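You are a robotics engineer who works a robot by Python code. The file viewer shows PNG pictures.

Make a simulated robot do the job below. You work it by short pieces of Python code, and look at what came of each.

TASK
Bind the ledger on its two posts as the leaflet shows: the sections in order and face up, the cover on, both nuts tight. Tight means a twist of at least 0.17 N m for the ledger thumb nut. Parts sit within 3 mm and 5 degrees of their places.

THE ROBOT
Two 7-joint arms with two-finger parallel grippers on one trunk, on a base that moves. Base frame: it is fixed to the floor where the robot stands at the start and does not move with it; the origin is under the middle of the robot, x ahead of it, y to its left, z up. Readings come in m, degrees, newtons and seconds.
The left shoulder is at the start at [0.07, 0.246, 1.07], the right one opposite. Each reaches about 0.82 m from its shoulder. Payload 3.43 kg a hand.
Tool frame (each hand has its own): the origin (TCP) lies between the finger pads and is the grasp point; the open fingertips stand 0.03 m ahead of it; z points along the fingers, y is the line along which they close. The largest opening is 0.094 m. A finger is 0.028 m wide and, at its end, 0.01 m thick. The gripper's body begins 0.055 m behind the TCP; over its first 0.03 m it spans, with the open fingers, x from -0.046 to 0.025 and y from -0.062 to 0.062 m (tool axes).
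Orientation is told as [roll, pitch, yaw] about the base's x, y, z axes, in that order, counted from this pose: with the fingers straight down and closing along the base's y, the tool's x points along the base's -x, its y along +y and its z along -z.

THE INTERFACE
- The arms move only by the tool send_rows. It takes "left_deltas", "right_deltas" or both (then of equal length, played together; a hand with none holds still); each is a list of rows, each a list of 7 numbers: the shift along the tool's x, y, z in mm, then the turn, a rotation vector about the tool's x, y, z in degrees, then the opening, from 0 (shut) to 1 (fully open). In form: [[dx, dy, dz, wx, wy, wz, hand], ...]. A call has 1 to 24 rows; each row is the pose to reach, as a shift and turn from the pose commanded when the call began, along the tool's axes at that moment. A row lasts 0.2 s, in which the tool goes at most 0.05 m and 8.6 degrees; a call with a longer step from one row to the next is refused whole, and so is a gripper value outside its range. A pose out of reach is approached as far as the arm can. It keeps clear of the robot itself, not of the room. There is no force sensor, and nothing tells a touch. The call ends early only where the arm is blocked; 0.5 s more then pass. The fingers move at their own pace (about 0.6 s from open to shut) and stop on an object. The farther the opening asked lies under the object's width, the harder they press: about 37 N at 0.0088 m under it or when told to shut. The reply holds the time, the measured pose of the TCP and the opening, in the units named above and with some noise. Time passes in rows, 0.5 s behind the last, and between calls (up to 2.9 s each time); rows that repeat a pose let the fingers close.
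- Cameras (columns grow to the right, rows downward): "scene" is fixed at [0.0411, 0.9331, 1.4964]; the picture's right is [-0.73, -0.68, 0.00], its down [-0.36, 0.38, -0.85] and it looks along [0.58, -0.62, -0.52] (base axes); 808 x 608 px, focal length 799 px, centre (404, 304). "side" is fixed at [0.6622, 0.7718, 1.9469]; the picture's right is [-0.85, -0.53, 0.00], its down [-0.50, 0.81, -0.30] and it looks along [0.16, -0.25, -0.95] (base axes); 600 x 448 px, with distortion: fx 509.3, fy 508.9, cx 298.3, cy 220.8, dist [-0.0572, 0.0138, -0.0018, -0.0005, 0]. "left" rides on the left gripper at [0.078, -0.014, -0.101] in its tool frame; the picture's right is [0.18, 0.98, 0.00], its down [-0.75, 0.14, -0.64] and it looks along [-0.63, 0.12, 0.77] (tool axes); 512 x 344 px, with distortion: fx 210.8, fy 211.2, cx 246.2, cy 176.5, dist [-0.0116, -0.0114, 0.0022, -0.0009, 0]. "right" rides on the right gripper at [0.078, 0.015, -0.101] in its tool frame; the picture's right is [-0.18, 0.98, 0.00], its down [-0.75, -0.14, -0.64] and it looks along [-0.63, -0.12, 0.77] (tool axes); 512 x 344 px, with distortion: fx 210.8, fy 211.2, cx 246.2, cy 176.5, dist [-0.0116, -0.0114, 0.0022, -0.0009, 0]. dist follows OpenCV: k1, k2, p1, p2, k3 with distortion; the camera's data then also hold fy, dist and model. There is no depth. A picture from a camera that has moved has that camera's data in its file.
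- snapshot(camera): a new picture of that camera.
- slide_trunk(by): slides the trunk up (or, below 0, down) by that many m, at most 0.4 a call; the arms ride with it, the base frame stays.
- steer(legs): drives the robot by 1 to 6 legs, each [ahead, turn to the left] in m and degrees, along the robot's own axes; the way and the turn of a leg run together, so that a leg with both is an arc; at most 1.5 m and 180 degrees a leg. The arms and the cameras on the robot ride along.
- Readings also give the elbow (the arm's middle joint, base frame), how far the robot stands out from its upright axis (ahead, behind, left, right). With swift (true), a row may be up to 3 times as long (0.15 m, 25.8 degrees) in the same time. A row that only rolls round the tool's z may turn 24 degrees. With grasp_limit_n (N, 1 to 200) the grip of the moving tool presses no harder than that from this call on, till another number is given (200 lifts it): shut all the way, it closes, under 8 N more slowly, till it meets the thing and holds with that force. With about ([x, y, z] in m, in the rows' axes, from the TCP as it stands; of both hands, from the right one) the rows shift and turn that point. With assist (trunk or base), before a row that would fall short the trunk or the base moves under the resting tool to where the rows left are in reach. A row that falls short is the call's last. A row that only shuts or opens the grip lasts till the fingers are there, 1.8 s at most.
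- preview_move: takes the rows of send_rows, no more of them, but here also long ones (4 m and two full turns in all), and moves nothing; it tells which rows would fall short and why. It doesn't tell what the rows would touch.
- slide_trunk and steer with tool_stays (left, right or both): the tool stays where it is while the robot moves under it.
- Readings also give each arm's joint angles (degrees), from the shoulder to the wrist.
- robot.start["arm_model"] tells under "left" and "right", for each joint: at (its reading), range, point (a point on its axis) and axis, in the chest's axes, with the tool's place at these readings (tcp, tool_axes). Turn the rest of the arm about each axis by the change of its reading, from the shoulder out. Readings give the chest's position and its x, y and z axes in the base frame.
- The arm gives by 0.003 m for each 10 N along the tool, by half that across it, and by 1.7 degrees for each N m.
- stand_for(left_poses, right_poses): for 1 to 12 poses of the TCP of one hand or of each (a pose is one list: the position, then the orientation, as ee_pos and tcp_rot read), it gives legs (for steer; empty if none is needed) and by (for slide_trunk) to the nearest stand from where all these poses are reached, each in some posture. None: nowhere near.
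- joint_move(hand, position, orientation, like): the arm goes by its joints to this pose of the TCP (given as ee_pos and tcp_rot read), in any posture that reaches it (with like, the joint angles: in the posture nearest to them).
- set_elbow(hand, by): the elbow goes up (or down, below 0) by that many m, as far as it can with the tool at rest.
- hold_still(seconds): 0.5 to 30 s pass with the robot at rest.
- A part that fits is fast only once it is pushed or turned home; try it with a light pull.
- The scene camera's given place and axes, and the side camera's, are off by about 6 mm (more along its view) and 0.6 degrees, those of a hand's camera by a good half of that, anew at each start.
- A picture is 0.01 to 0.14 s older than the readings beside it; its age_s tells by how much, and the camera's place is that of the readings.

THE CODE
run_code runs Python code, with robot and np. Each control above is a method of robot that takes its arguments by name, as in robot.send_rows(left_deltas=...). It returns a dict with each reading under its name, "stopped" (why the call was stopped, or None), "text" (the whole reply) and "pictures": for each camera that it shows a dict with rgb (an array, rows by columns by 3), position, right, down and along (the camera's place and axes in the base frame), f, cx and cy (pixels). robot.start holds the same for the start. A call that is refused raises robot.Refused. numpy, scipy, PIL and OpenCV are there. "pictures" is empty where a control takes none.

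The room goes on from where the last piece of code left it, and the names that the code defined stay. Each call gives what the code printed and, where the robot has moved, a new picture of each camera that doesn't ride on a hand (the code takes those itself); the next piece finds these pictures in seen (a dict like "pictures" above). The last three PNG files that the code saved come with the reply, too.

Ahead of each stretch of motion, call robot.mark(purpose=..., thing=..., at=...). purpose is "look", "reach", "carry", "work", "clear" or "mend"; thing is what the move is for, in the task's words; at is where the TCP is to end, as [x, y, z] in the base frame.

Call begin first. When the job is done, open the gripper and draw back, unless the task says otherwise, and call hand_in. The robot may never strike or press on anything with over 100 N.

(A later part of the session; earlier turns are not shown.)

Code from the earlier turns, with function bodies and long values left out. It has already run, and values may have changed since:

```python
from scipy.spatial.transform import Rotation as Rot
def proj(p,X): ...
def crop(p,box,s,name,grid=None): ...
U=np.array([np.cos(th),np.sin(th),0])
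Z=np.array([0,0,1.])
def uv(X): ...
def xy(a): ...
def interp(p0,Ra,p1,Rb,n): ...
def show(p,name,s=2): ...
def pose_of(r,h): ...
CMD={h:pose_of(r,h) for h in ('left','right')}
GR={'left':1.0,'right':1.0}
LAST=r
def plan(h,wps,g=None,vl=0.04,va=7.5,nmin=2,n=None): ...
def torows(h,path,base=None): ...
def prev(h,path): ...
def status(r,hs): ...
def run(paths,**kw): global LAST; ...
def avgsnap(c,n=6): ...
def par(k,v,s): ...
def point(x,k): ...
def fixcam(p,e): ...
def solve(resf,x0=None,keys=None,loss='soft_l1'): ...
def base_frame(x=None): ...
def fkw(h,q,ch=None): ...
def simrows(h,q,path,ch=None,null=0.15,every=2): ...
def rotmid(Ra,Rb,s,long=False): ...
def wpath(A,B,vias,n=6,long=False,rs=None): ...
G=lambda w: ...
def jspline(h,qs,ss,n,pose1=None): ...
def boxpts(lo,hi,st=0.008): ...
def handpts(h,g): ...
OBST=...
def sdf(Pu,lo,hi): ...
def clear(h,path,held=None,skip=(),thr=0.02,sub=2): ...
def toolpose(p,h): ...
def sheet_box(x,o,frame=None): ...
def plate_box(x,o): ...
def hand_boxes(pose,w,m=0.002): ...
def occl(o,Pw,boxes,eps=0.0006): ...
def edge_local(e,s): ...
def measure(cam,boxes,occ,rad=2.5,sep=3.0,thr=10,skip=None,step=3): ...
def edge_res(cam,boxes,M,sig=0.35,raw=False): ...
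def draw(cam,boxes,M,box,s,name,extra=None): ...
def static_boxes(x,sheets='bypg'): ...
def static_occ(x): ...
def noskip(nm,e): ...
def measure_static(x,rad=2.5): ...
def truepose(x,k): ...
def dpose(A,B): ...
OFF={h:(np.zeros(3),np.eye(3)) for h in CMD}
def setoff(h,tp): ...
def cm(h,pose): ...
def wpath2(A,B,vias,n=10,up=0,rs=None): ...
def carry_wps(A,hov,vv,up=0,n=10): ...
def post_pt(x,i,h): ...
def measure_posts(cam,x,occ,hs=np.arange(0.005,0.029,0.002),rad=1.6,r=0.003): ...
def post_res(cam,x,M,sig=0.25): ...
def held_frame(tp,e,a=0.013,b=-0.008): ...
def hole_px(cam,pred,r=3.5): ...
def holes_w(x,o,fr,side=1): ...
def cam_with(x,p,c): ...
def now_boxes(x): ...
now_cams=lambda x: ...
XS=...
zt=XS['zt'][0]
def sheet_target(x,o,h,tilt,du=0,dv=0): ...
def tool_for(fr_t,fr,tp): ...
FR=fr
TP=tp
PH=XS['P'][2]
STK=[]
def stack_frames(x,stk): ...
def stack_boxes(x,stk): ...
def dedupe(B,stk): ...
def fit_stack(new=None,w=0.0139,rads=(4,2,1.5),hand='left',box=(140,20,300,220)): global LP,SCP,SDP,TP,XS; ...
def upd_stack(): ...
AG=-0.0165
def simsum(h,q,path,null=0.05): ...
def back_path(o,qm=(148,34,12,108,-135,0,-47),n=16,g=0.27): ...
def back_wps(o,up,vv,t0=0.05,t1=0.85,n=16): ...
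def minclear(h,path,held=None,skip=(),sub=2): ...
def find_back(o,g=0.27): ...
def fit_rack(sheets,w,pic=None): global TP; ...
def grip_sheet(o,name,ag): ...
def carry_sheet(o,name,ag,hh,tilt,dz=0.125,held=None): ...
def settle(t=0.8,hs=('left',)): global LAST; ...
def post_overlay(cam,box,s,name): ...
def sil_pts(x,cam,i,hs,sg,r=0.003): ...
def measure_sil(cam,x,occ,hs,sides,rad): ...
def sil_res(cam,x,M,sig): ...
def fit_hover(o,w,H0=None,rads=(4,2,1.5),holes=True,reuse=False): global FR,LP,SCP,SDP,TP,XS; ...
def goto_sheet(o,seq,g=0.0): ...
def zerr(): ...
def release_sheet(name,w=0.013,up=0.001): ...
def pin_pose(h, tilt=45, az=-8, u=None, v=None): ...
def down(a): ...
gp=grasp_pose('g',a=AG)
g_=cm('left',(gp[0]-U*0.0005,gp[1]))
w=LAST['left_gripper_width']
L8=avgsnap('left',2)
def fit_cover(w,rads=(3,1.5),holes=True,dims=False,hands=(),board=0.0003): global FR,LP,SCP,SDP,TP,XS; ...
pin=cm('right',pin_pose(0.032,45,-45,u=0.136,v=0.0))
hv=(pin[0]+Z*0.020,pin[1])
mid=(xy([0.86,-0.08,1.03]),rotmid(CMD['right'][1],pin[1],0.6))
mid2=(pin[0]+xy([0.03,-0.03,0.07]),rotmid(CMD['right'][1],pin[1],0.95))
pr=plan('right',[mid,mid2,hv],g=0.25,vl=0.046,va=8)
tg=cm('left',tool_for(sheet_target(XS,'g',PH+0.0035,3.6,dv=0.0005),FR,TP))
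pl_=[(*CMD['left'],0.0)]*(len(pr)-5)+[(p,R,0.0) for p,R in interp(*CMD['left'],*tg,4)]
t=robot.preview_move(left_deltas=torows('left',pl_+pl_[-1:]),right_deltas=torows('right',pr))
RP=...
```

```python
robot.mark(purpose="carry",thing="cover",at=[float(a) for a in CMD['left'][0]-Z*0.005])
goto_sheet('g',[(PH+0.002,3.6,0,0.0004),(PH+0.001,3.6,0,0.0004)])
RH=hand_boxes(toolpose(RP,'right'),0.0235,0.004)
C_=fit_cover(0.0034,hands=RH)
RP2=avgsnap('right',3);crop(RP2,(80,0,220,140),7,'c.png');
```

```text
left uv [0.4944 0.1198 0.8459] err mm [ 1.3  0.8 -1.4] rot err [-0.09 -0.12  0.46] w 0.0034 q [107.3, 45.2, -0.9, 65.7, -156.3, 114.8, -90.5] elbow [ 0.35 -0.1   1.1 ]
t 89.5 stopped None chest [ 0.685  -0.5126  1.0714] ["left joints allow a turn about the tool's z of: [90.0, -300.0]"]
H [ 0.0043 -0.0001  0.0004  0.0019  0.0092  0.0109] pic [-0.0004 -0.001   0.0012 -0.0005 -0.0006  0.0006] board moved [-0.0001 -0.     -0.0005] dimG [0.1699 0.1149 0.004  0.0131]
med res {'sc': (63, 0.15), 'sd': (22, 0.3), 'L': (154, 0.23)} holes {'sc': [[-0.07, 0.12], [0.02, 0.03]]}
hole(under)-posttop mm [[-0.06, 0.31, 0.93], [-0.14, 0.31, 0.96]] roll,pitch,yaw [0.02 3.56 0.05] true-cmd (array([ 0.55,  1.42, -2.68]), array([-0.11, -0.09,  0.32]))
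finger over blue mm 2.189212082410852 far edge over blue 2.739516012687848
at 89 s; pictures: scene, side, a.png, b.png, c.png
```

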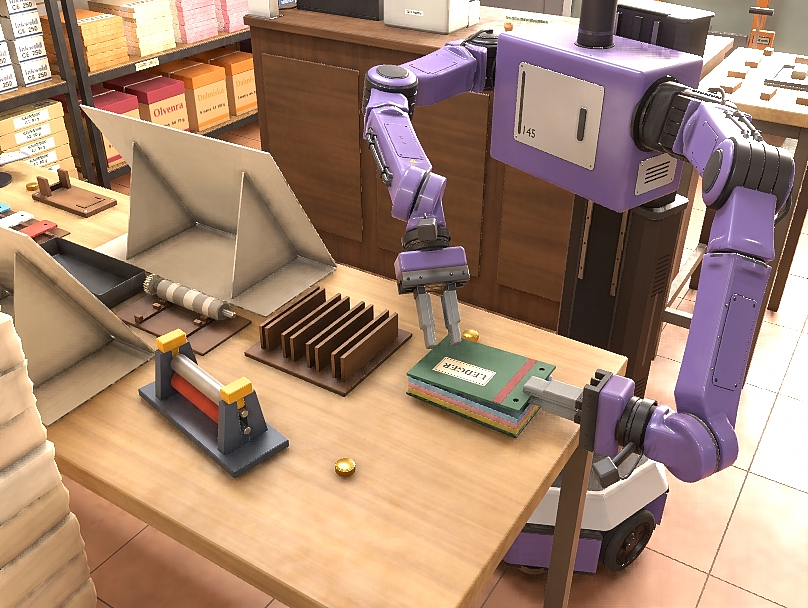

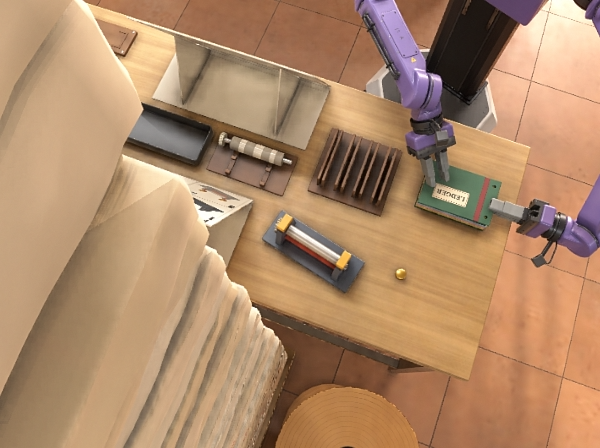

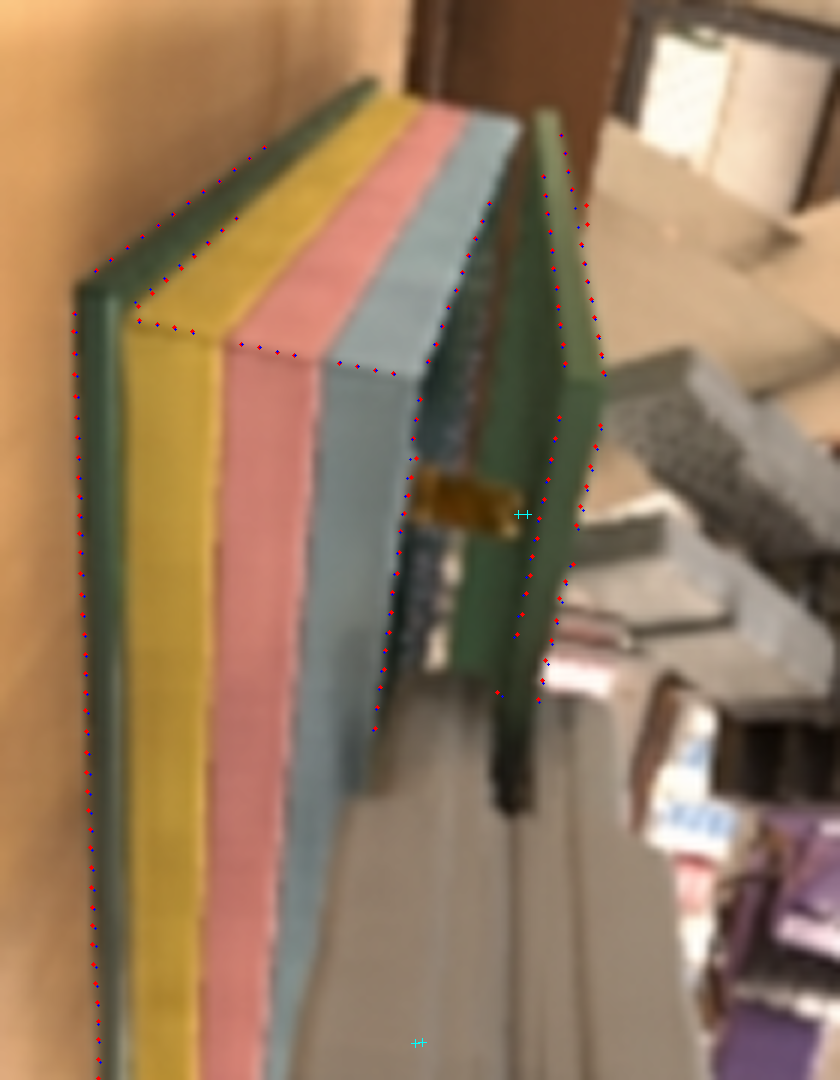

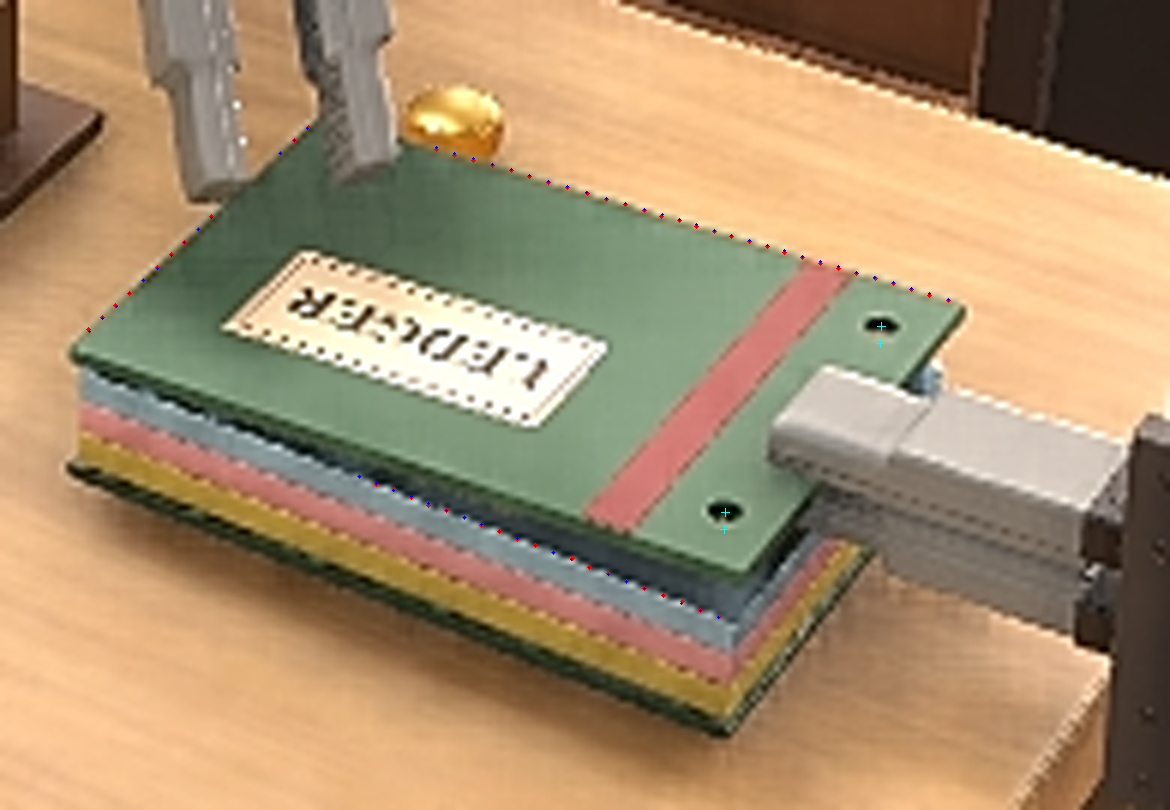

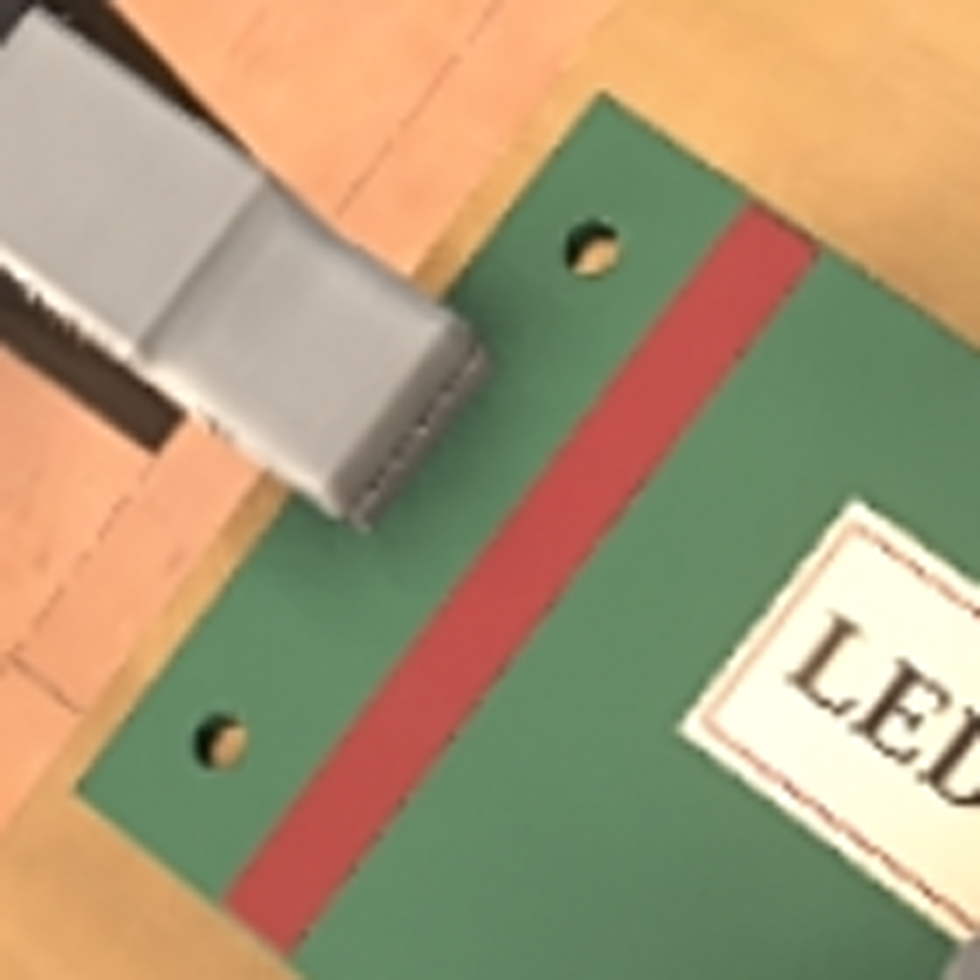

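```python
goto_sheet('g',[(PH-0.0001,3.65,0,0.0003),(PH-0.0011,3.7,0,0.0003)])
C_=fit_cover(0.0034,hands=RH,holes=False)
def fit_hand(h,boxes,w,occ=(),rads=(4,2,1.5),name='c.png',box=(0,0,512,344),s=2):
    x=dict(XS);p=avgsnap(h,4);par('pic_h',np.zeros(6),[.0015]*3+[.002]*3);x['pic_h']=np.zeros(6);cam=lambda x:fixcam(p,x['cam_'+h]+x['pic_h'])
    for it,rad in enumerate(rads):
        tp=toolpose(fixcam(p,x['pic_h']),h);M=measure(cam(x),boxes,list(occ)+hand_boxes(tp,w,0.003),rad=rad)
        x,SD=solve(lambda x:edge_res(cam(x),boxes,M,0.35 if it else 1.5),x,keys=['pic_h'],loss='linear')
    tp=toolpose(fixcam(p,x['pic_h']),h);d=edge_res(cam(x),boxes,M,raw=True)
    print(h,'pic',x['pic_h'],len(d),np.median(np.abs(d)).round(2),'true-cmd',dpose(tp,CMD[h]));draw(cam(x),boxes,M,box,s,name);return tp,cam(x)
TR,cR=fit_hand('right',{'H':sheet_box(XS,'g',FR)},0.0242,hand_boxes(TP,0.0034,0.003))
for sy in (-1,1):
    tip=TR[0]+TR[1]@[-0.0132,sy*0.016,0.0272];print('tip in cover frame',FR[1].T@(tip-FR[0]))
```

```text
left uv [0.4942 0.1195 0.8451] err mm [ 1.1  0.5 -0.2] rot err [ 0.14 -0.16 -0.09] w 0.0034 q [106.6, 45.0, -0.5, 65.0, -156.8, 115.4, -90.6] elbow [ 0.35 -0.1   1.1 ]
t 90.3 stopped None chest [ 0.6851 -0.5127  1.0715] ["left joints allow a turn about the tool's z of: [90.0, -300.0]"]
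H [0.0037 0.0004 0.0002 0.0021 0.0069 0.0073] pic [ 0.0002 -0.0001  0.     -0.     -0.0007 -0.0002] board moved [-0.      0.      0.0002] dimG [0.1699 0.1149 0.004  0.0131]
med res {'sc': (72, 0.09), 'sd': (22, 0.12), 'L': (162, 0.21)} holes {}
hole(under)-posttop mm [[-0.4, 0.55, -0.69], [0.46, 0.55, -0.73]] roll,pitch,yaw [-0.01  3.49 -0.62] true-cmd (array([ 1.28,  1.4 , -2.2 ]), array([-0.14, -0.16, -0.08]))
finger over blue mm 0.6718233431801668 far edge over blue 1.2706934849971985
right pic [-0.0001 -0.0019  0.0001 -0.0001 -0.0007  0.0005] 128 0.16 true-cmd (array([-1.12, -2.19, -0.87]), array([-0.13,  0.34, -0.14]))
tip in cover frame [ 0.1374 -0.0138  0.0206]
tip in cover frame [0.1598 0.0091 0.0218]
at 90 s; pictures: scene, side, a.png, b.png, c.png
```

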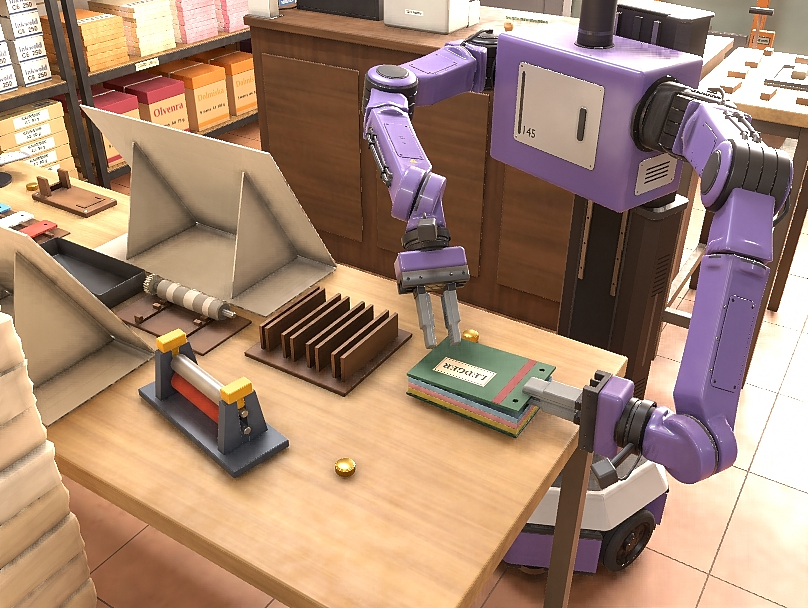

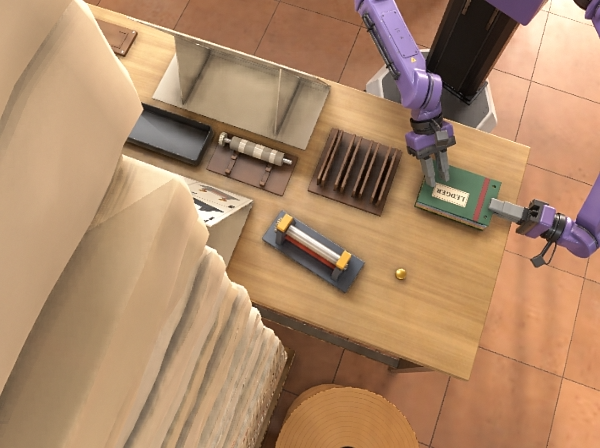

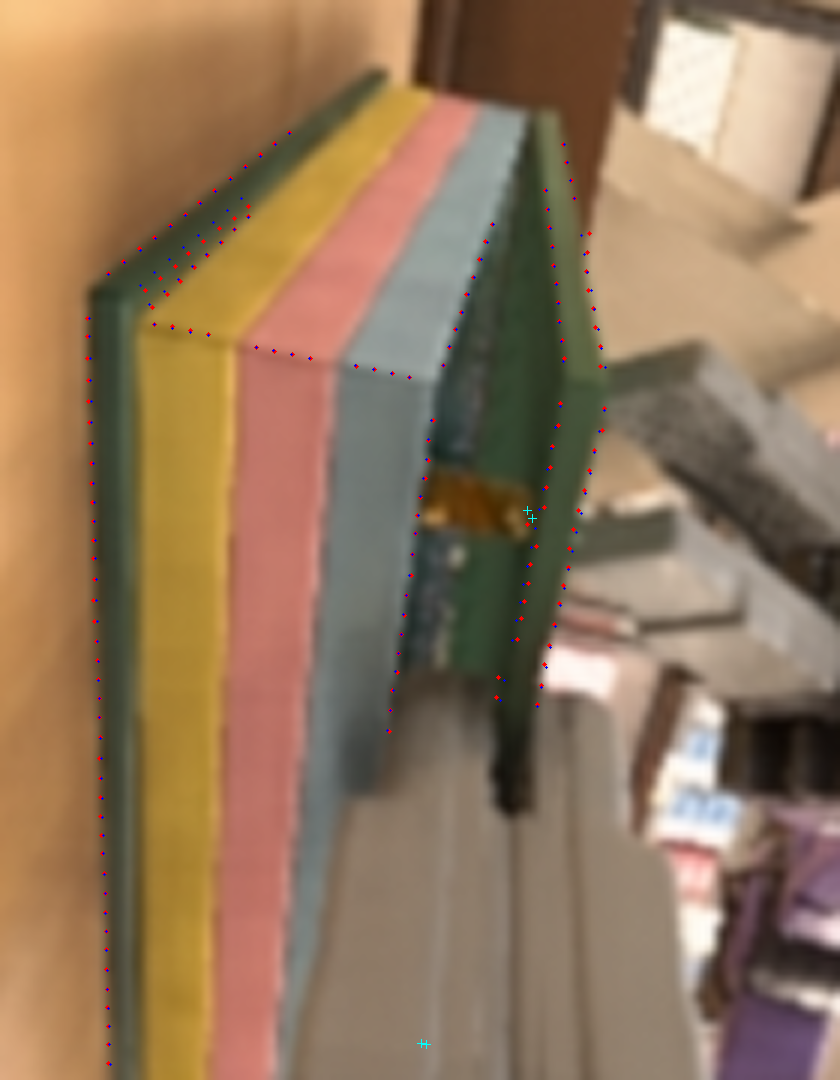

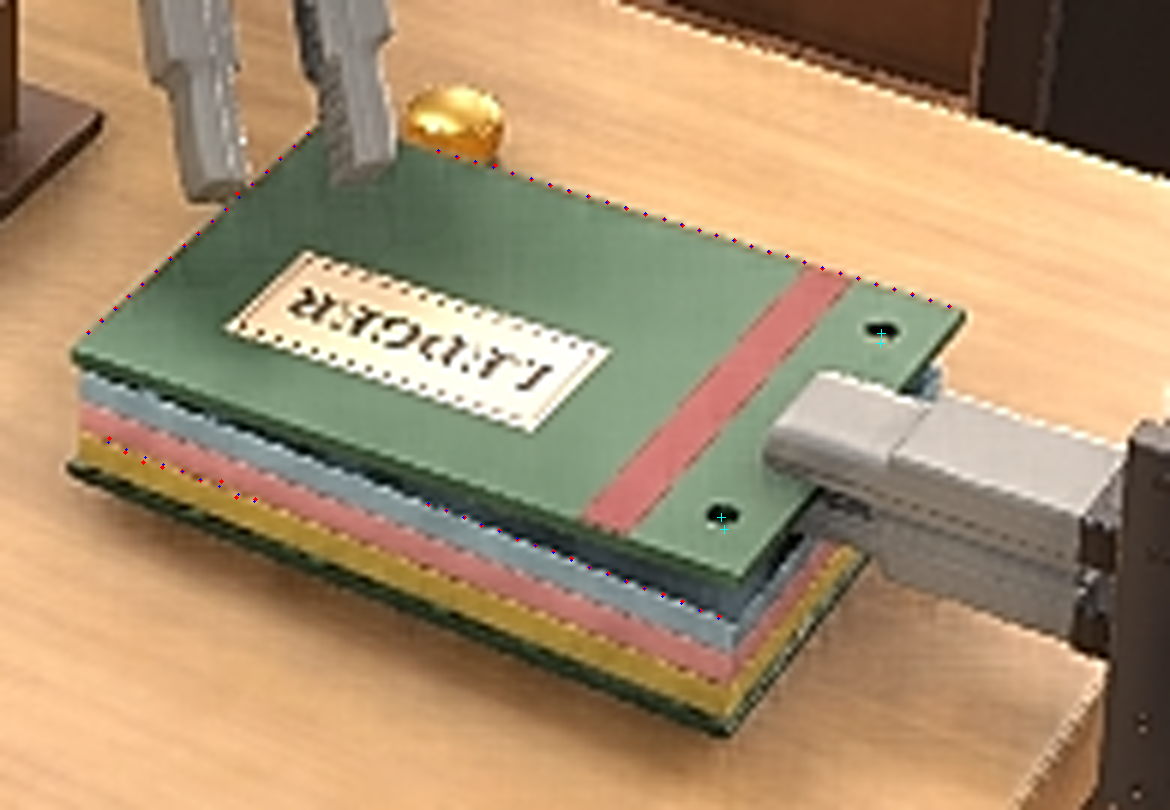

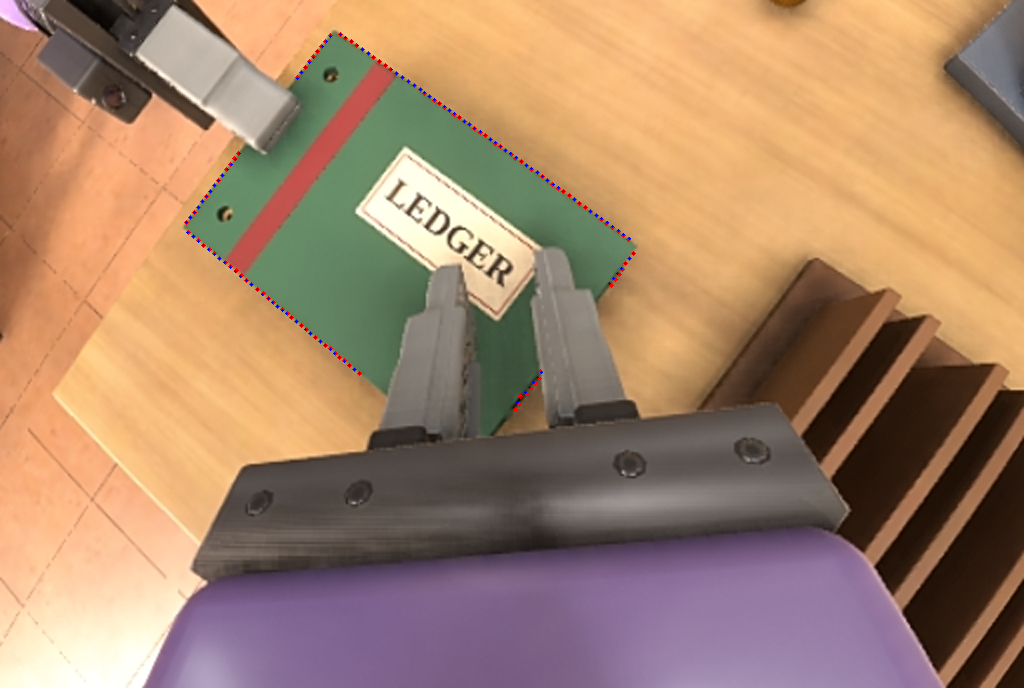

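```python
import inspect
print({k:(np.round(v,4) if hasattr(v,'shape') or isinstance(v,float) else v) for k,v in XS.items()})
from PIL import Image
a=avgsnap('scene',2);Image.fromarray(np.uint8(a['rgb'])).save('a.png')
a=avgsnap('left',2);Image.fromarray(np.uint8(a['rgb'])).resize((1024,688)).save('b.png')
a=avgsnap('right',2);Image.fromarray(np.uint8(a['rgb'])).resize((1024,688)).save('c.png')
```

```text
{'cam_scene': array([ 0.0042,  0.0047, -0.0056,  0.0056,  0.0083,  0.013 ]), 'cam_side': array([-0.0013,  0.0018, -0.001 ,  0.0003,  0.0005,  0.0009]), 'cam_left': array([ 0.0032, -0.0027, -0.0024,  0.0004,  0.    ,  0.0039]), 'cam_right': array([-0.0041,  0.0002, -0.0011,  0.0007, -0.0059,  0.0032]), 'pic_L0': array([-0.0002, -0.0001, -0.0003, -0.0003,  0.0008,  0.0001]), 'pic_R0': array([-0.0002, -0.0003,  0.    , -0.0005,  0.0005,  0.0003]), 'pic_L1': array([-0.0004,  0.    , -0.0002, -0.0001,  0.0007,  0.    ]), 'pic_R1': array([ 0.0002,  0.0003,  0.    ,  0.0004, -0.0001,  0.0006]), 'pic_R2': array([ 0.0001, -0.0001,  0.0001,  0.0005, -0.0007, -0.0011]), 'pic_R3': array([ 0.0009, -0.0003, -0.0006, -0.0006, -0.0012, -0.0003]), 'zt': array([0.7986]), 'B': array([0.511 , 0.112 , 0.0041, 0.1696, 0.1144, 0.0031]), 'P': array([0.013 , 0.0802, 0.0387]), 'r': array([0.7496, 0.1342, 0.0101, 0.1851, 0.1801, 0.0056]), 'dimS': array([0.1658, 0.1102, 0.0094, 0.0108]), 'dimG': array([0.1699, 0.1149, 0.004 , 0.0131]), 'b': array([ 0.7757,  0.0516,  0.0129, -0.0001]), 'y': array([0.8206, 0.0522, 0.0126, 0.0021]), 'p': array([ 0.8658,  0.0526,  0.0132, -0.0001]), 'g': array([0.9109, 0.0509, 0.0139, 0.0021]), 'n0': array([0.6728, 0.0009]), 'n1': array([0.6608, 0.3389]), 'nh': array([0.011]), 'tip': array([0.0137, 0.028 ]), 'pic_L2': array([ 0.0011,  0.0001, -0.0008,  0.0005,  0.0011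,  0.0023]), 'pic_L3': array([ 0.0008, -0.0002,  0.0009, -0.0002, -0.0031, -0.0013]), 'pic_L5': array([ 0.0001, -0.0003, -0.0003, -0.0001,  0.    , -0.0003]), 'H': array([0.0037, 0.0004, 0.0002, 0.0021, 0.0069, 0.0073]), 'pic_h': array([ 0.0002, -0.0001,  0.    , -0.    , -0.0007, -0.0002]), 'dB': array([-0.    ,  0.    ,  0.0002]), 'ts': array([0.0091]), 's_y': array([-0.    , -0.0005, -0.0088]), 's_p': array([-0.0006, -0.0001,  0.0008]), 's_b': array([ 0.0003, -0.0002,  0.0013])}
at 90 s; pictures: a.png, b.png, c.png
```

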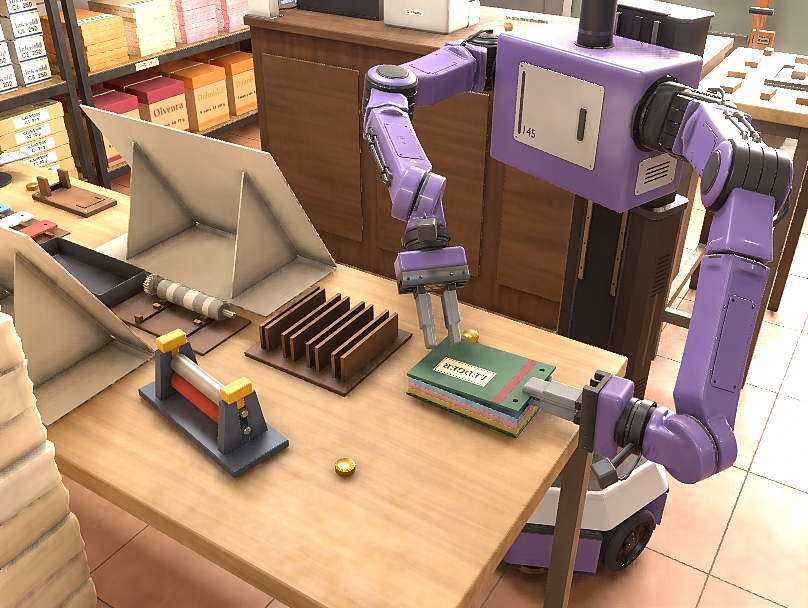

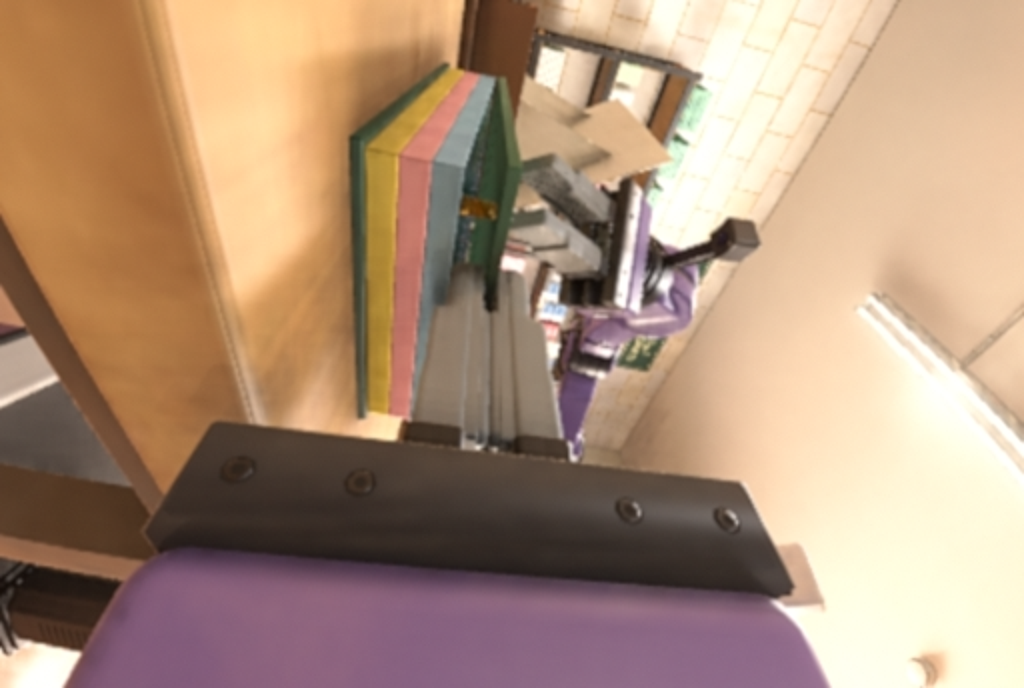

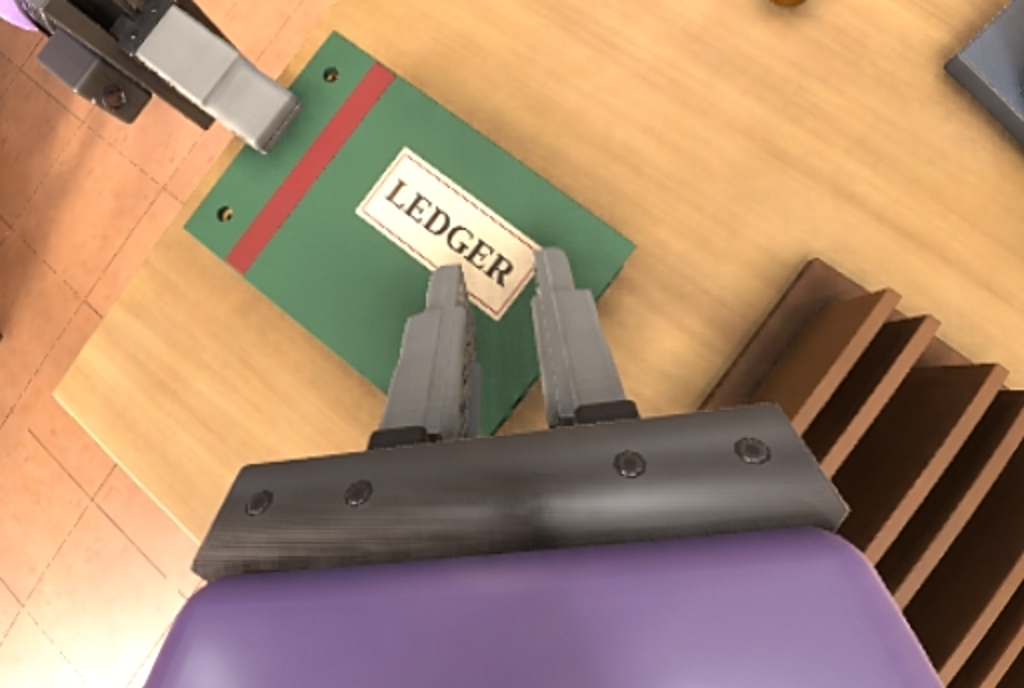

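```python
p,R=CMD['right'];tgt=p-Z*0.0218
robot.mark(purpose="work",thing="cover",at=[float(a) for a in tgt])
g=GR['right']
run({'right':[(p-Z*d,R,g) for d in (0.006,0.013,0.018,0.0208,0.0218)]})
status(LAST,('left',))
```

```text
right uv [0.6675 0.1044 0.8675] err mm [-1.4 -0.2  5.3] rot err [ 0.08  0.48 -0.12] w 0.0242 q [87.9, -6.3, 79.6, 59.3, 82.9, 40.4, -9.8] elbow [ 0.98 -0.24  1.05]
t 91.4 stopped None chest [ 0.6854 -0.5139  1.0705] ["right joints allow a turn about the tool's z of: [210.0, -160.0]"]
left uv [0.494  0.1193 0.8448] err mm [ 0.9  0.2 -0.5] rot err [0.04 0.14 0.01] w 0.0034 q [106.6, 45.0, -0.7, 65.0, -156.5, 115.0, -90.5] elbow [ 0.35 -0.1   1.1 ]
t 91.4 stopped None chest [ 0.6854 -0.5139  1.0705] ["right joints allow a turn about the tool's z of: [210.0, -160.0]"]
at 91 s; pictures: scene, side
```

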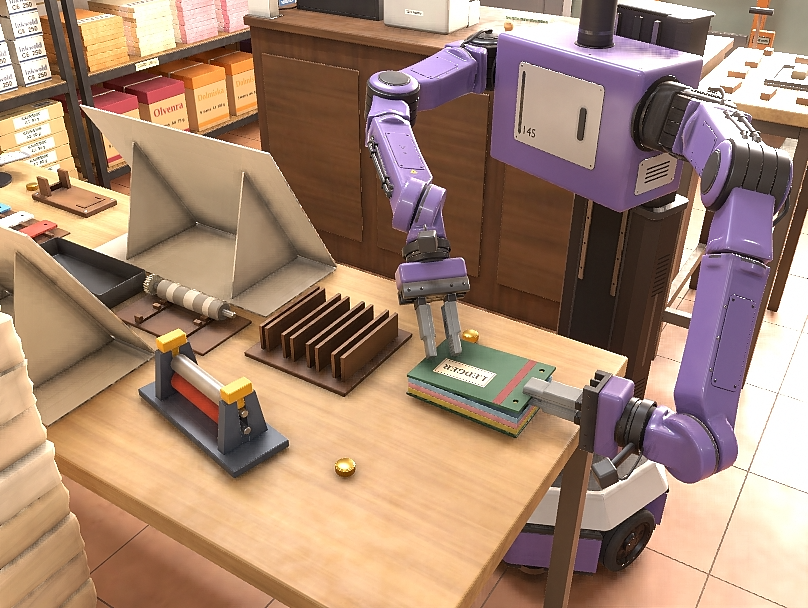

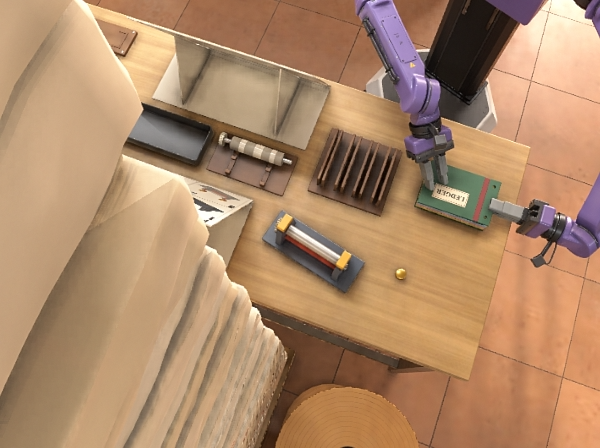

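```python
pr=pose_of(LAST,'right')
C_=fit_cover(0.0034,hands=hand_boxes(pr,0.024,0.004))
a=avgsnap('right',3);Image.fromarray(np.uint8(a['rgb'])[0:230,70:340]).resize((1080,920),Image.BICUBIC).save('c.png')
print(uv(toolpose(a,'right')[0]),uv(CMD['right'][0]))
```

```text
H [ 0.0039 -0.0005  0.0004  0.004   0.0105  0.0115] pic [-0.0012 -0.0005  0.0004 -0.0002  0.      0.0005] board moved [-0.0001 -0.0002 -0.0001] dimG [0.1699 0.1149 0.004  0.0131]
med res {'sc': (71, 0.23), 'sd': (23, 0.38), 'L': (160, 0.23)} holes {'sc': [[-0.08, 0.15], [0.03, 0.07]]}
hole(under)-posttop mm [[-0.06, -0.4, -1.4], [0.2, -0.4, -1.12]] roll,pitch,yaw [ 0.2   3.95 -0.18] true-cmd (array([ 1.06,  1.02, -2.7 ]), array([-0.04,  0.09,  0.11]))
finger over blue mm 0.05704096470204867 far edge over blue -0.5314204878020812
[0.6681 0.1027 0.8651] [0.6689 0.1046 0.8622]
at 91 s; pictures: a.png, b.png, c.png
```

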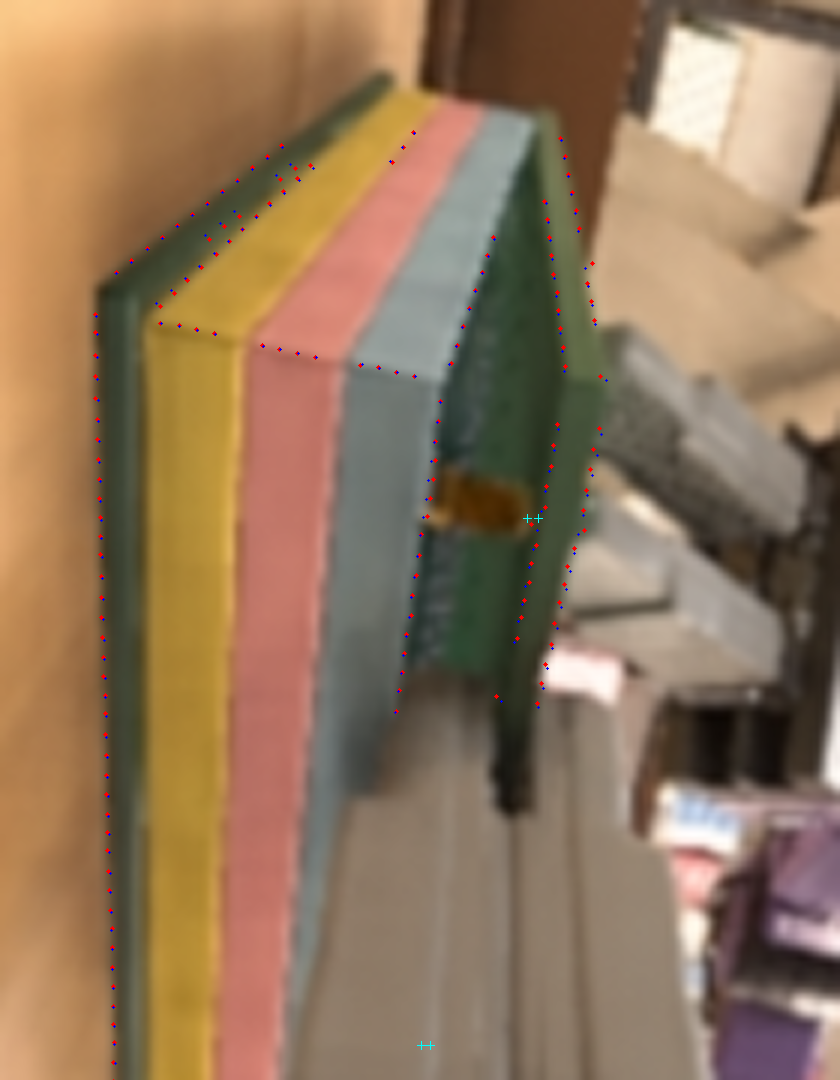

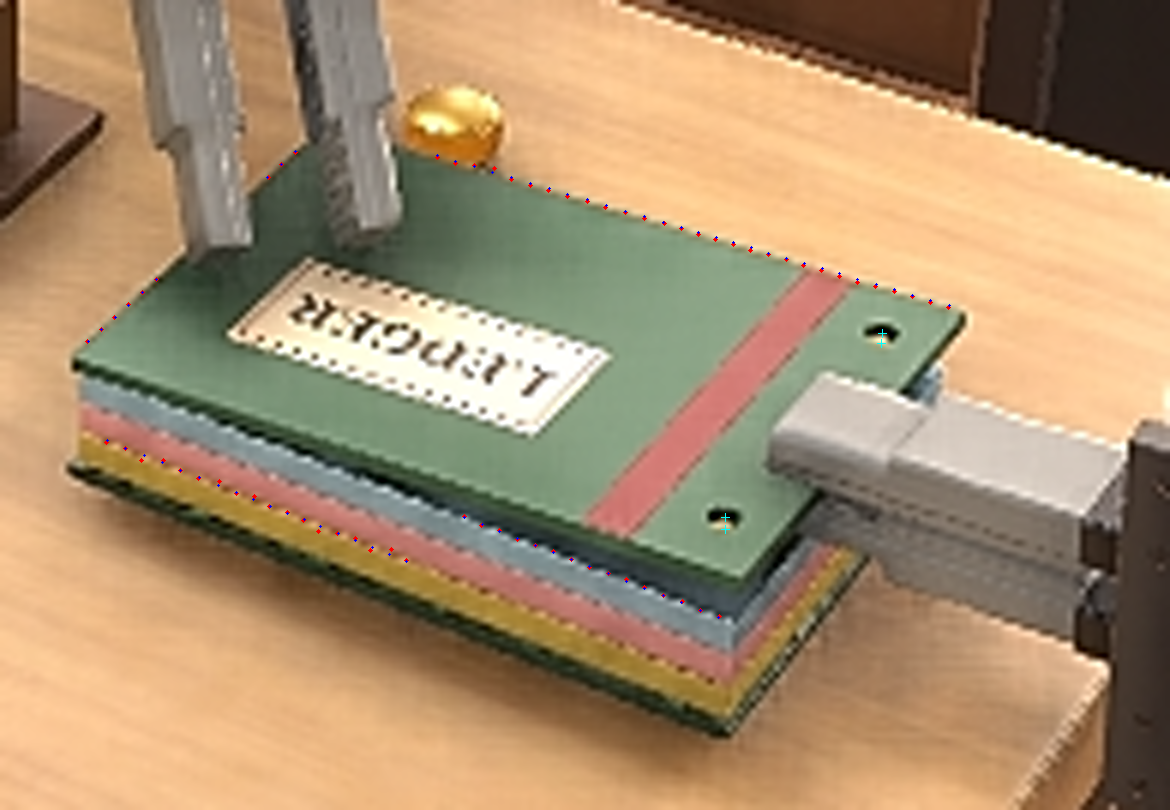

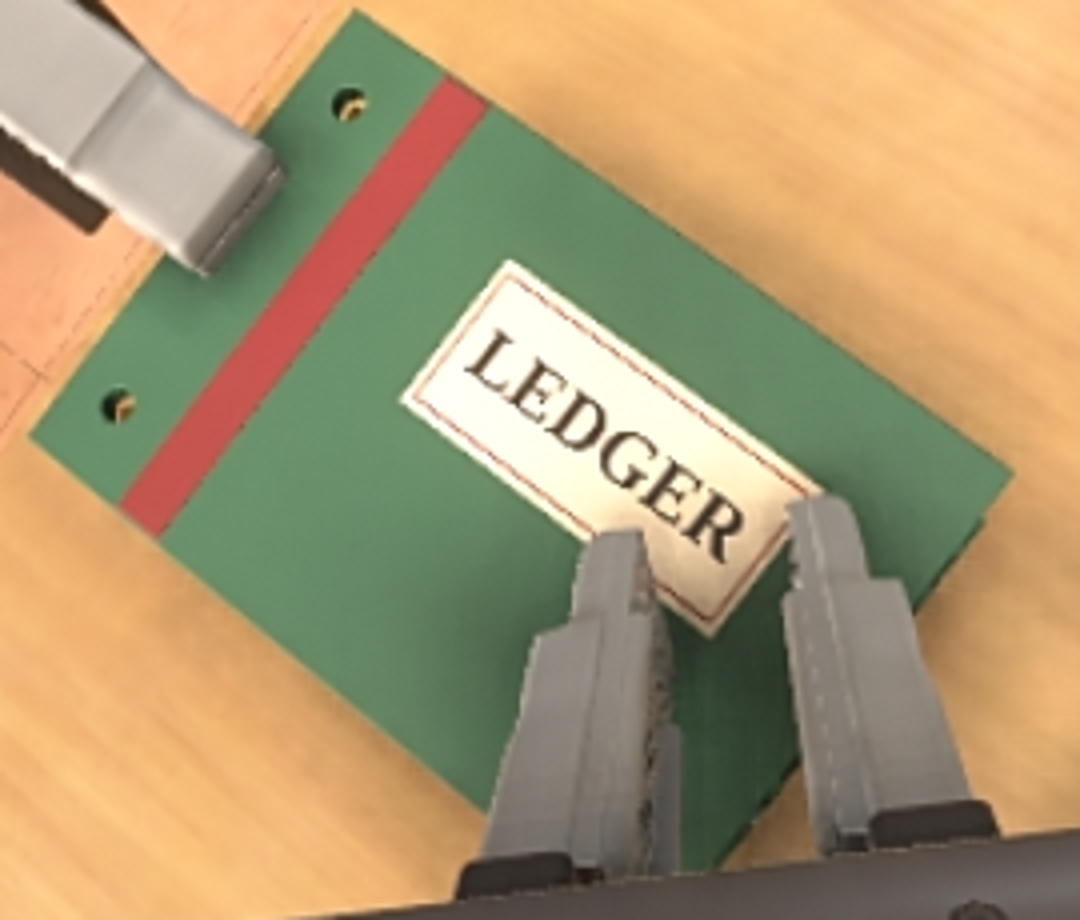

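```python
p,R=CMD['left'];g=0.0076/0.094
robot.mark(purpose="clear",thing="cover",at=[float(a) for a in p-U*0.030+Z*0.008])
p1=p+Z*0.0015
run({'left':[(p1,R,g),(p1,R,g),(p1-U*0.004,R,g),(p1-U*0.010,R,g),(p1-U*0.019+Z*0.001,R,g),(p1-U*0.030+Z*0.006,R,g)]})
status(LAST,('right',))
a=avgsnap('left',3);Image.fromarray(np.uint8(a['rgb'])[20:220,140:320]).resize((900,1000),Image.BICUBIC).save('a.png')
a=avgsnap('scene',3);Image.fromarray(np.uint8(a['rgb'])[315:450,395:590]).resize((1170,810),Image.BICUBIC).save('b.png')
```

```text
left uv [0.4647 0.1201 0.8513] err mm [ 1.6  1.  -1.5] rot err [0.04 0.04 0.11] w 0.0086 q [106.3, 45.5, -4.2, 61.7, -159.1, 122.0, -93.5] elbow [ 0.35 -0.11  1.1 ]
t 93.8 stopped None chest [ 0.6855 -0.514   1.0704] ["left joints allow a turn about the tool's z of: [80.0, -300.0]"]
right uv [0.6683 0.1039 0.8648] err mm [-0.6 -0.7  2.6] rot err [-0.05  0.05  0.07] w 0.0241 q [87.9, -6.5, 79.5, 58.9, 82.9, 40.7, -10.2] elbow [ 0.98 -0.24  1.06]
t 93.8 stopped None chest [ 0.6855 -0.514   1.0704] ["left joints allow a turn about the tool's z of: [80.0, -300.0]"]
at 94 s; pictures: scene, side, a.png, b.png
```

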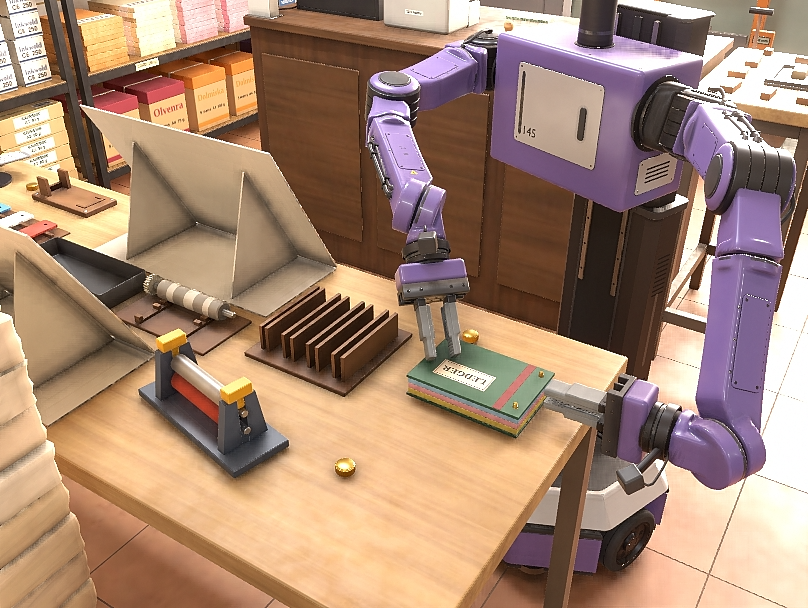

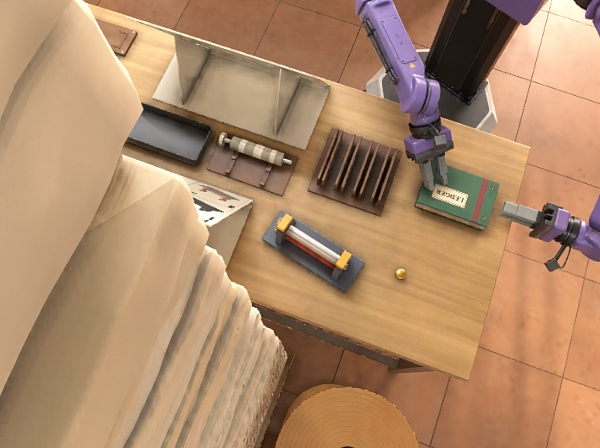

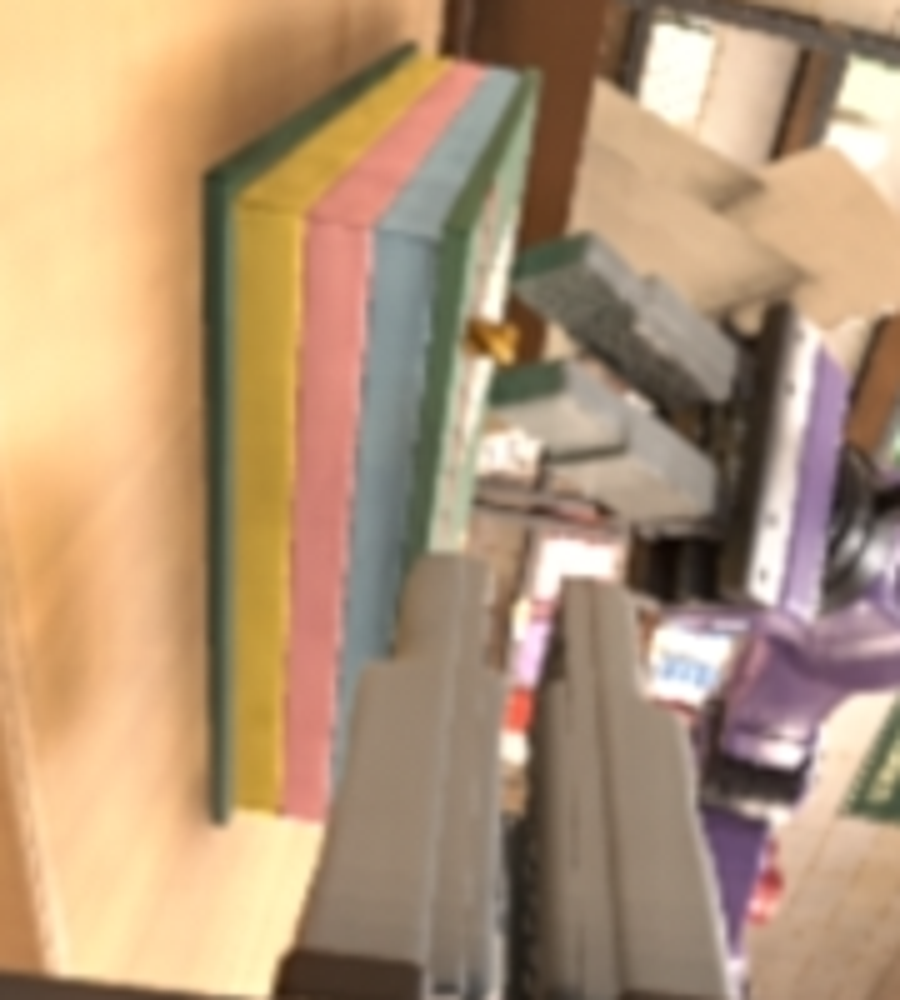

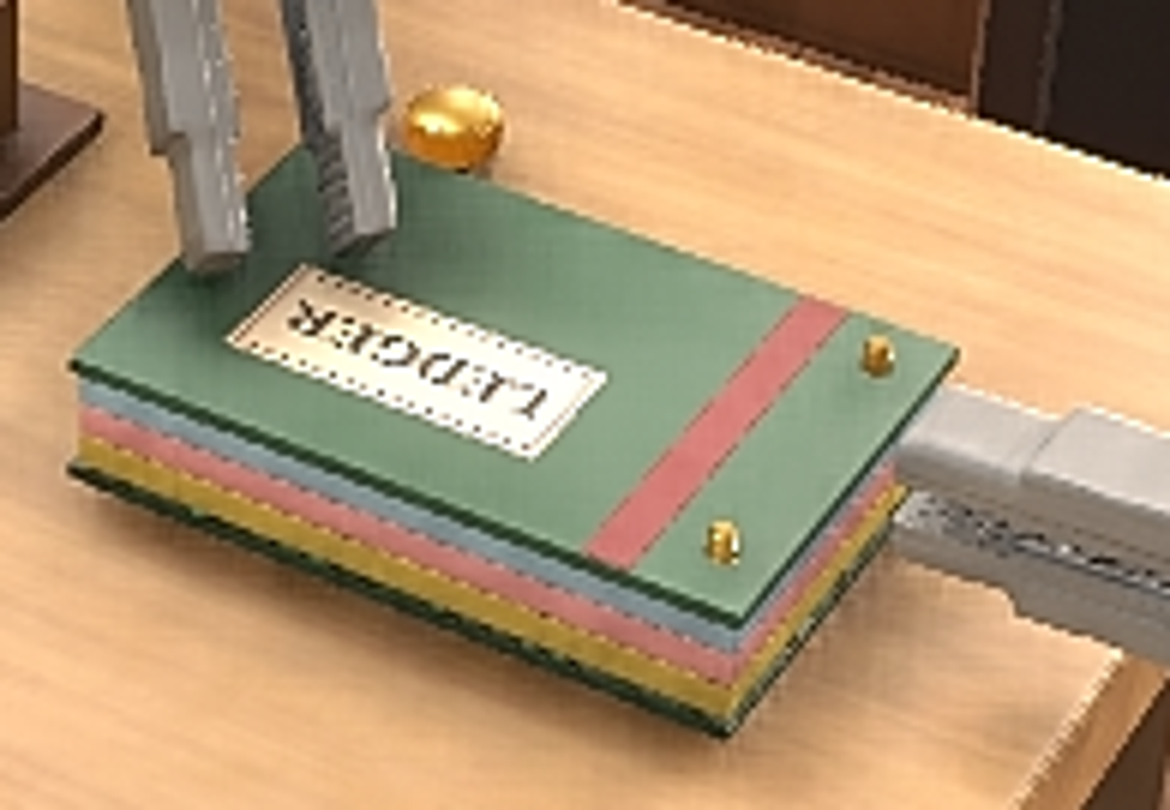

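```python
C_=fit_stack('g',w=0.0086,rads=(3,2,1.5))
upd_stack();print(OBST['board'])
```

```text
board [0.5088 0.1117 0.0104] moved [-0.0021 -0.0001  0.0065] +- [0.0005 0.0005 0.0043] ts [0.0091] pic [-0.001   0.0008 -0.0002  0.0008 -0.0007 -0.0004] {'y': array([-0.0001, -0.0006, -0.0058]), 'p': array([-0.0009, -0.0005,  0.0004]), 'b': array([ 0.0004,  0.0002, -0.0002]), 'g': array([ 0.0019, -0.0007, -0.0002])}
med res {'sc': (118, 0.16), 'sd': (33, 0.18), 'L': (110, 0.16)} {'sc': [], 'L': []} true-cmd (array([-0.15,  1.3 , -3.54]), array([0.04, 0.04, 0.1 ]))
([np.float64(0.5087961119138221), np.float64(0.053726651099582697), np.float64(0.7985560642933409)], [np.float64(0.6787961119138222), np.float64(0.1697266510995827), np.float64(0.837556064293341)])
at 94 s; pictures: a.png, b.png
```

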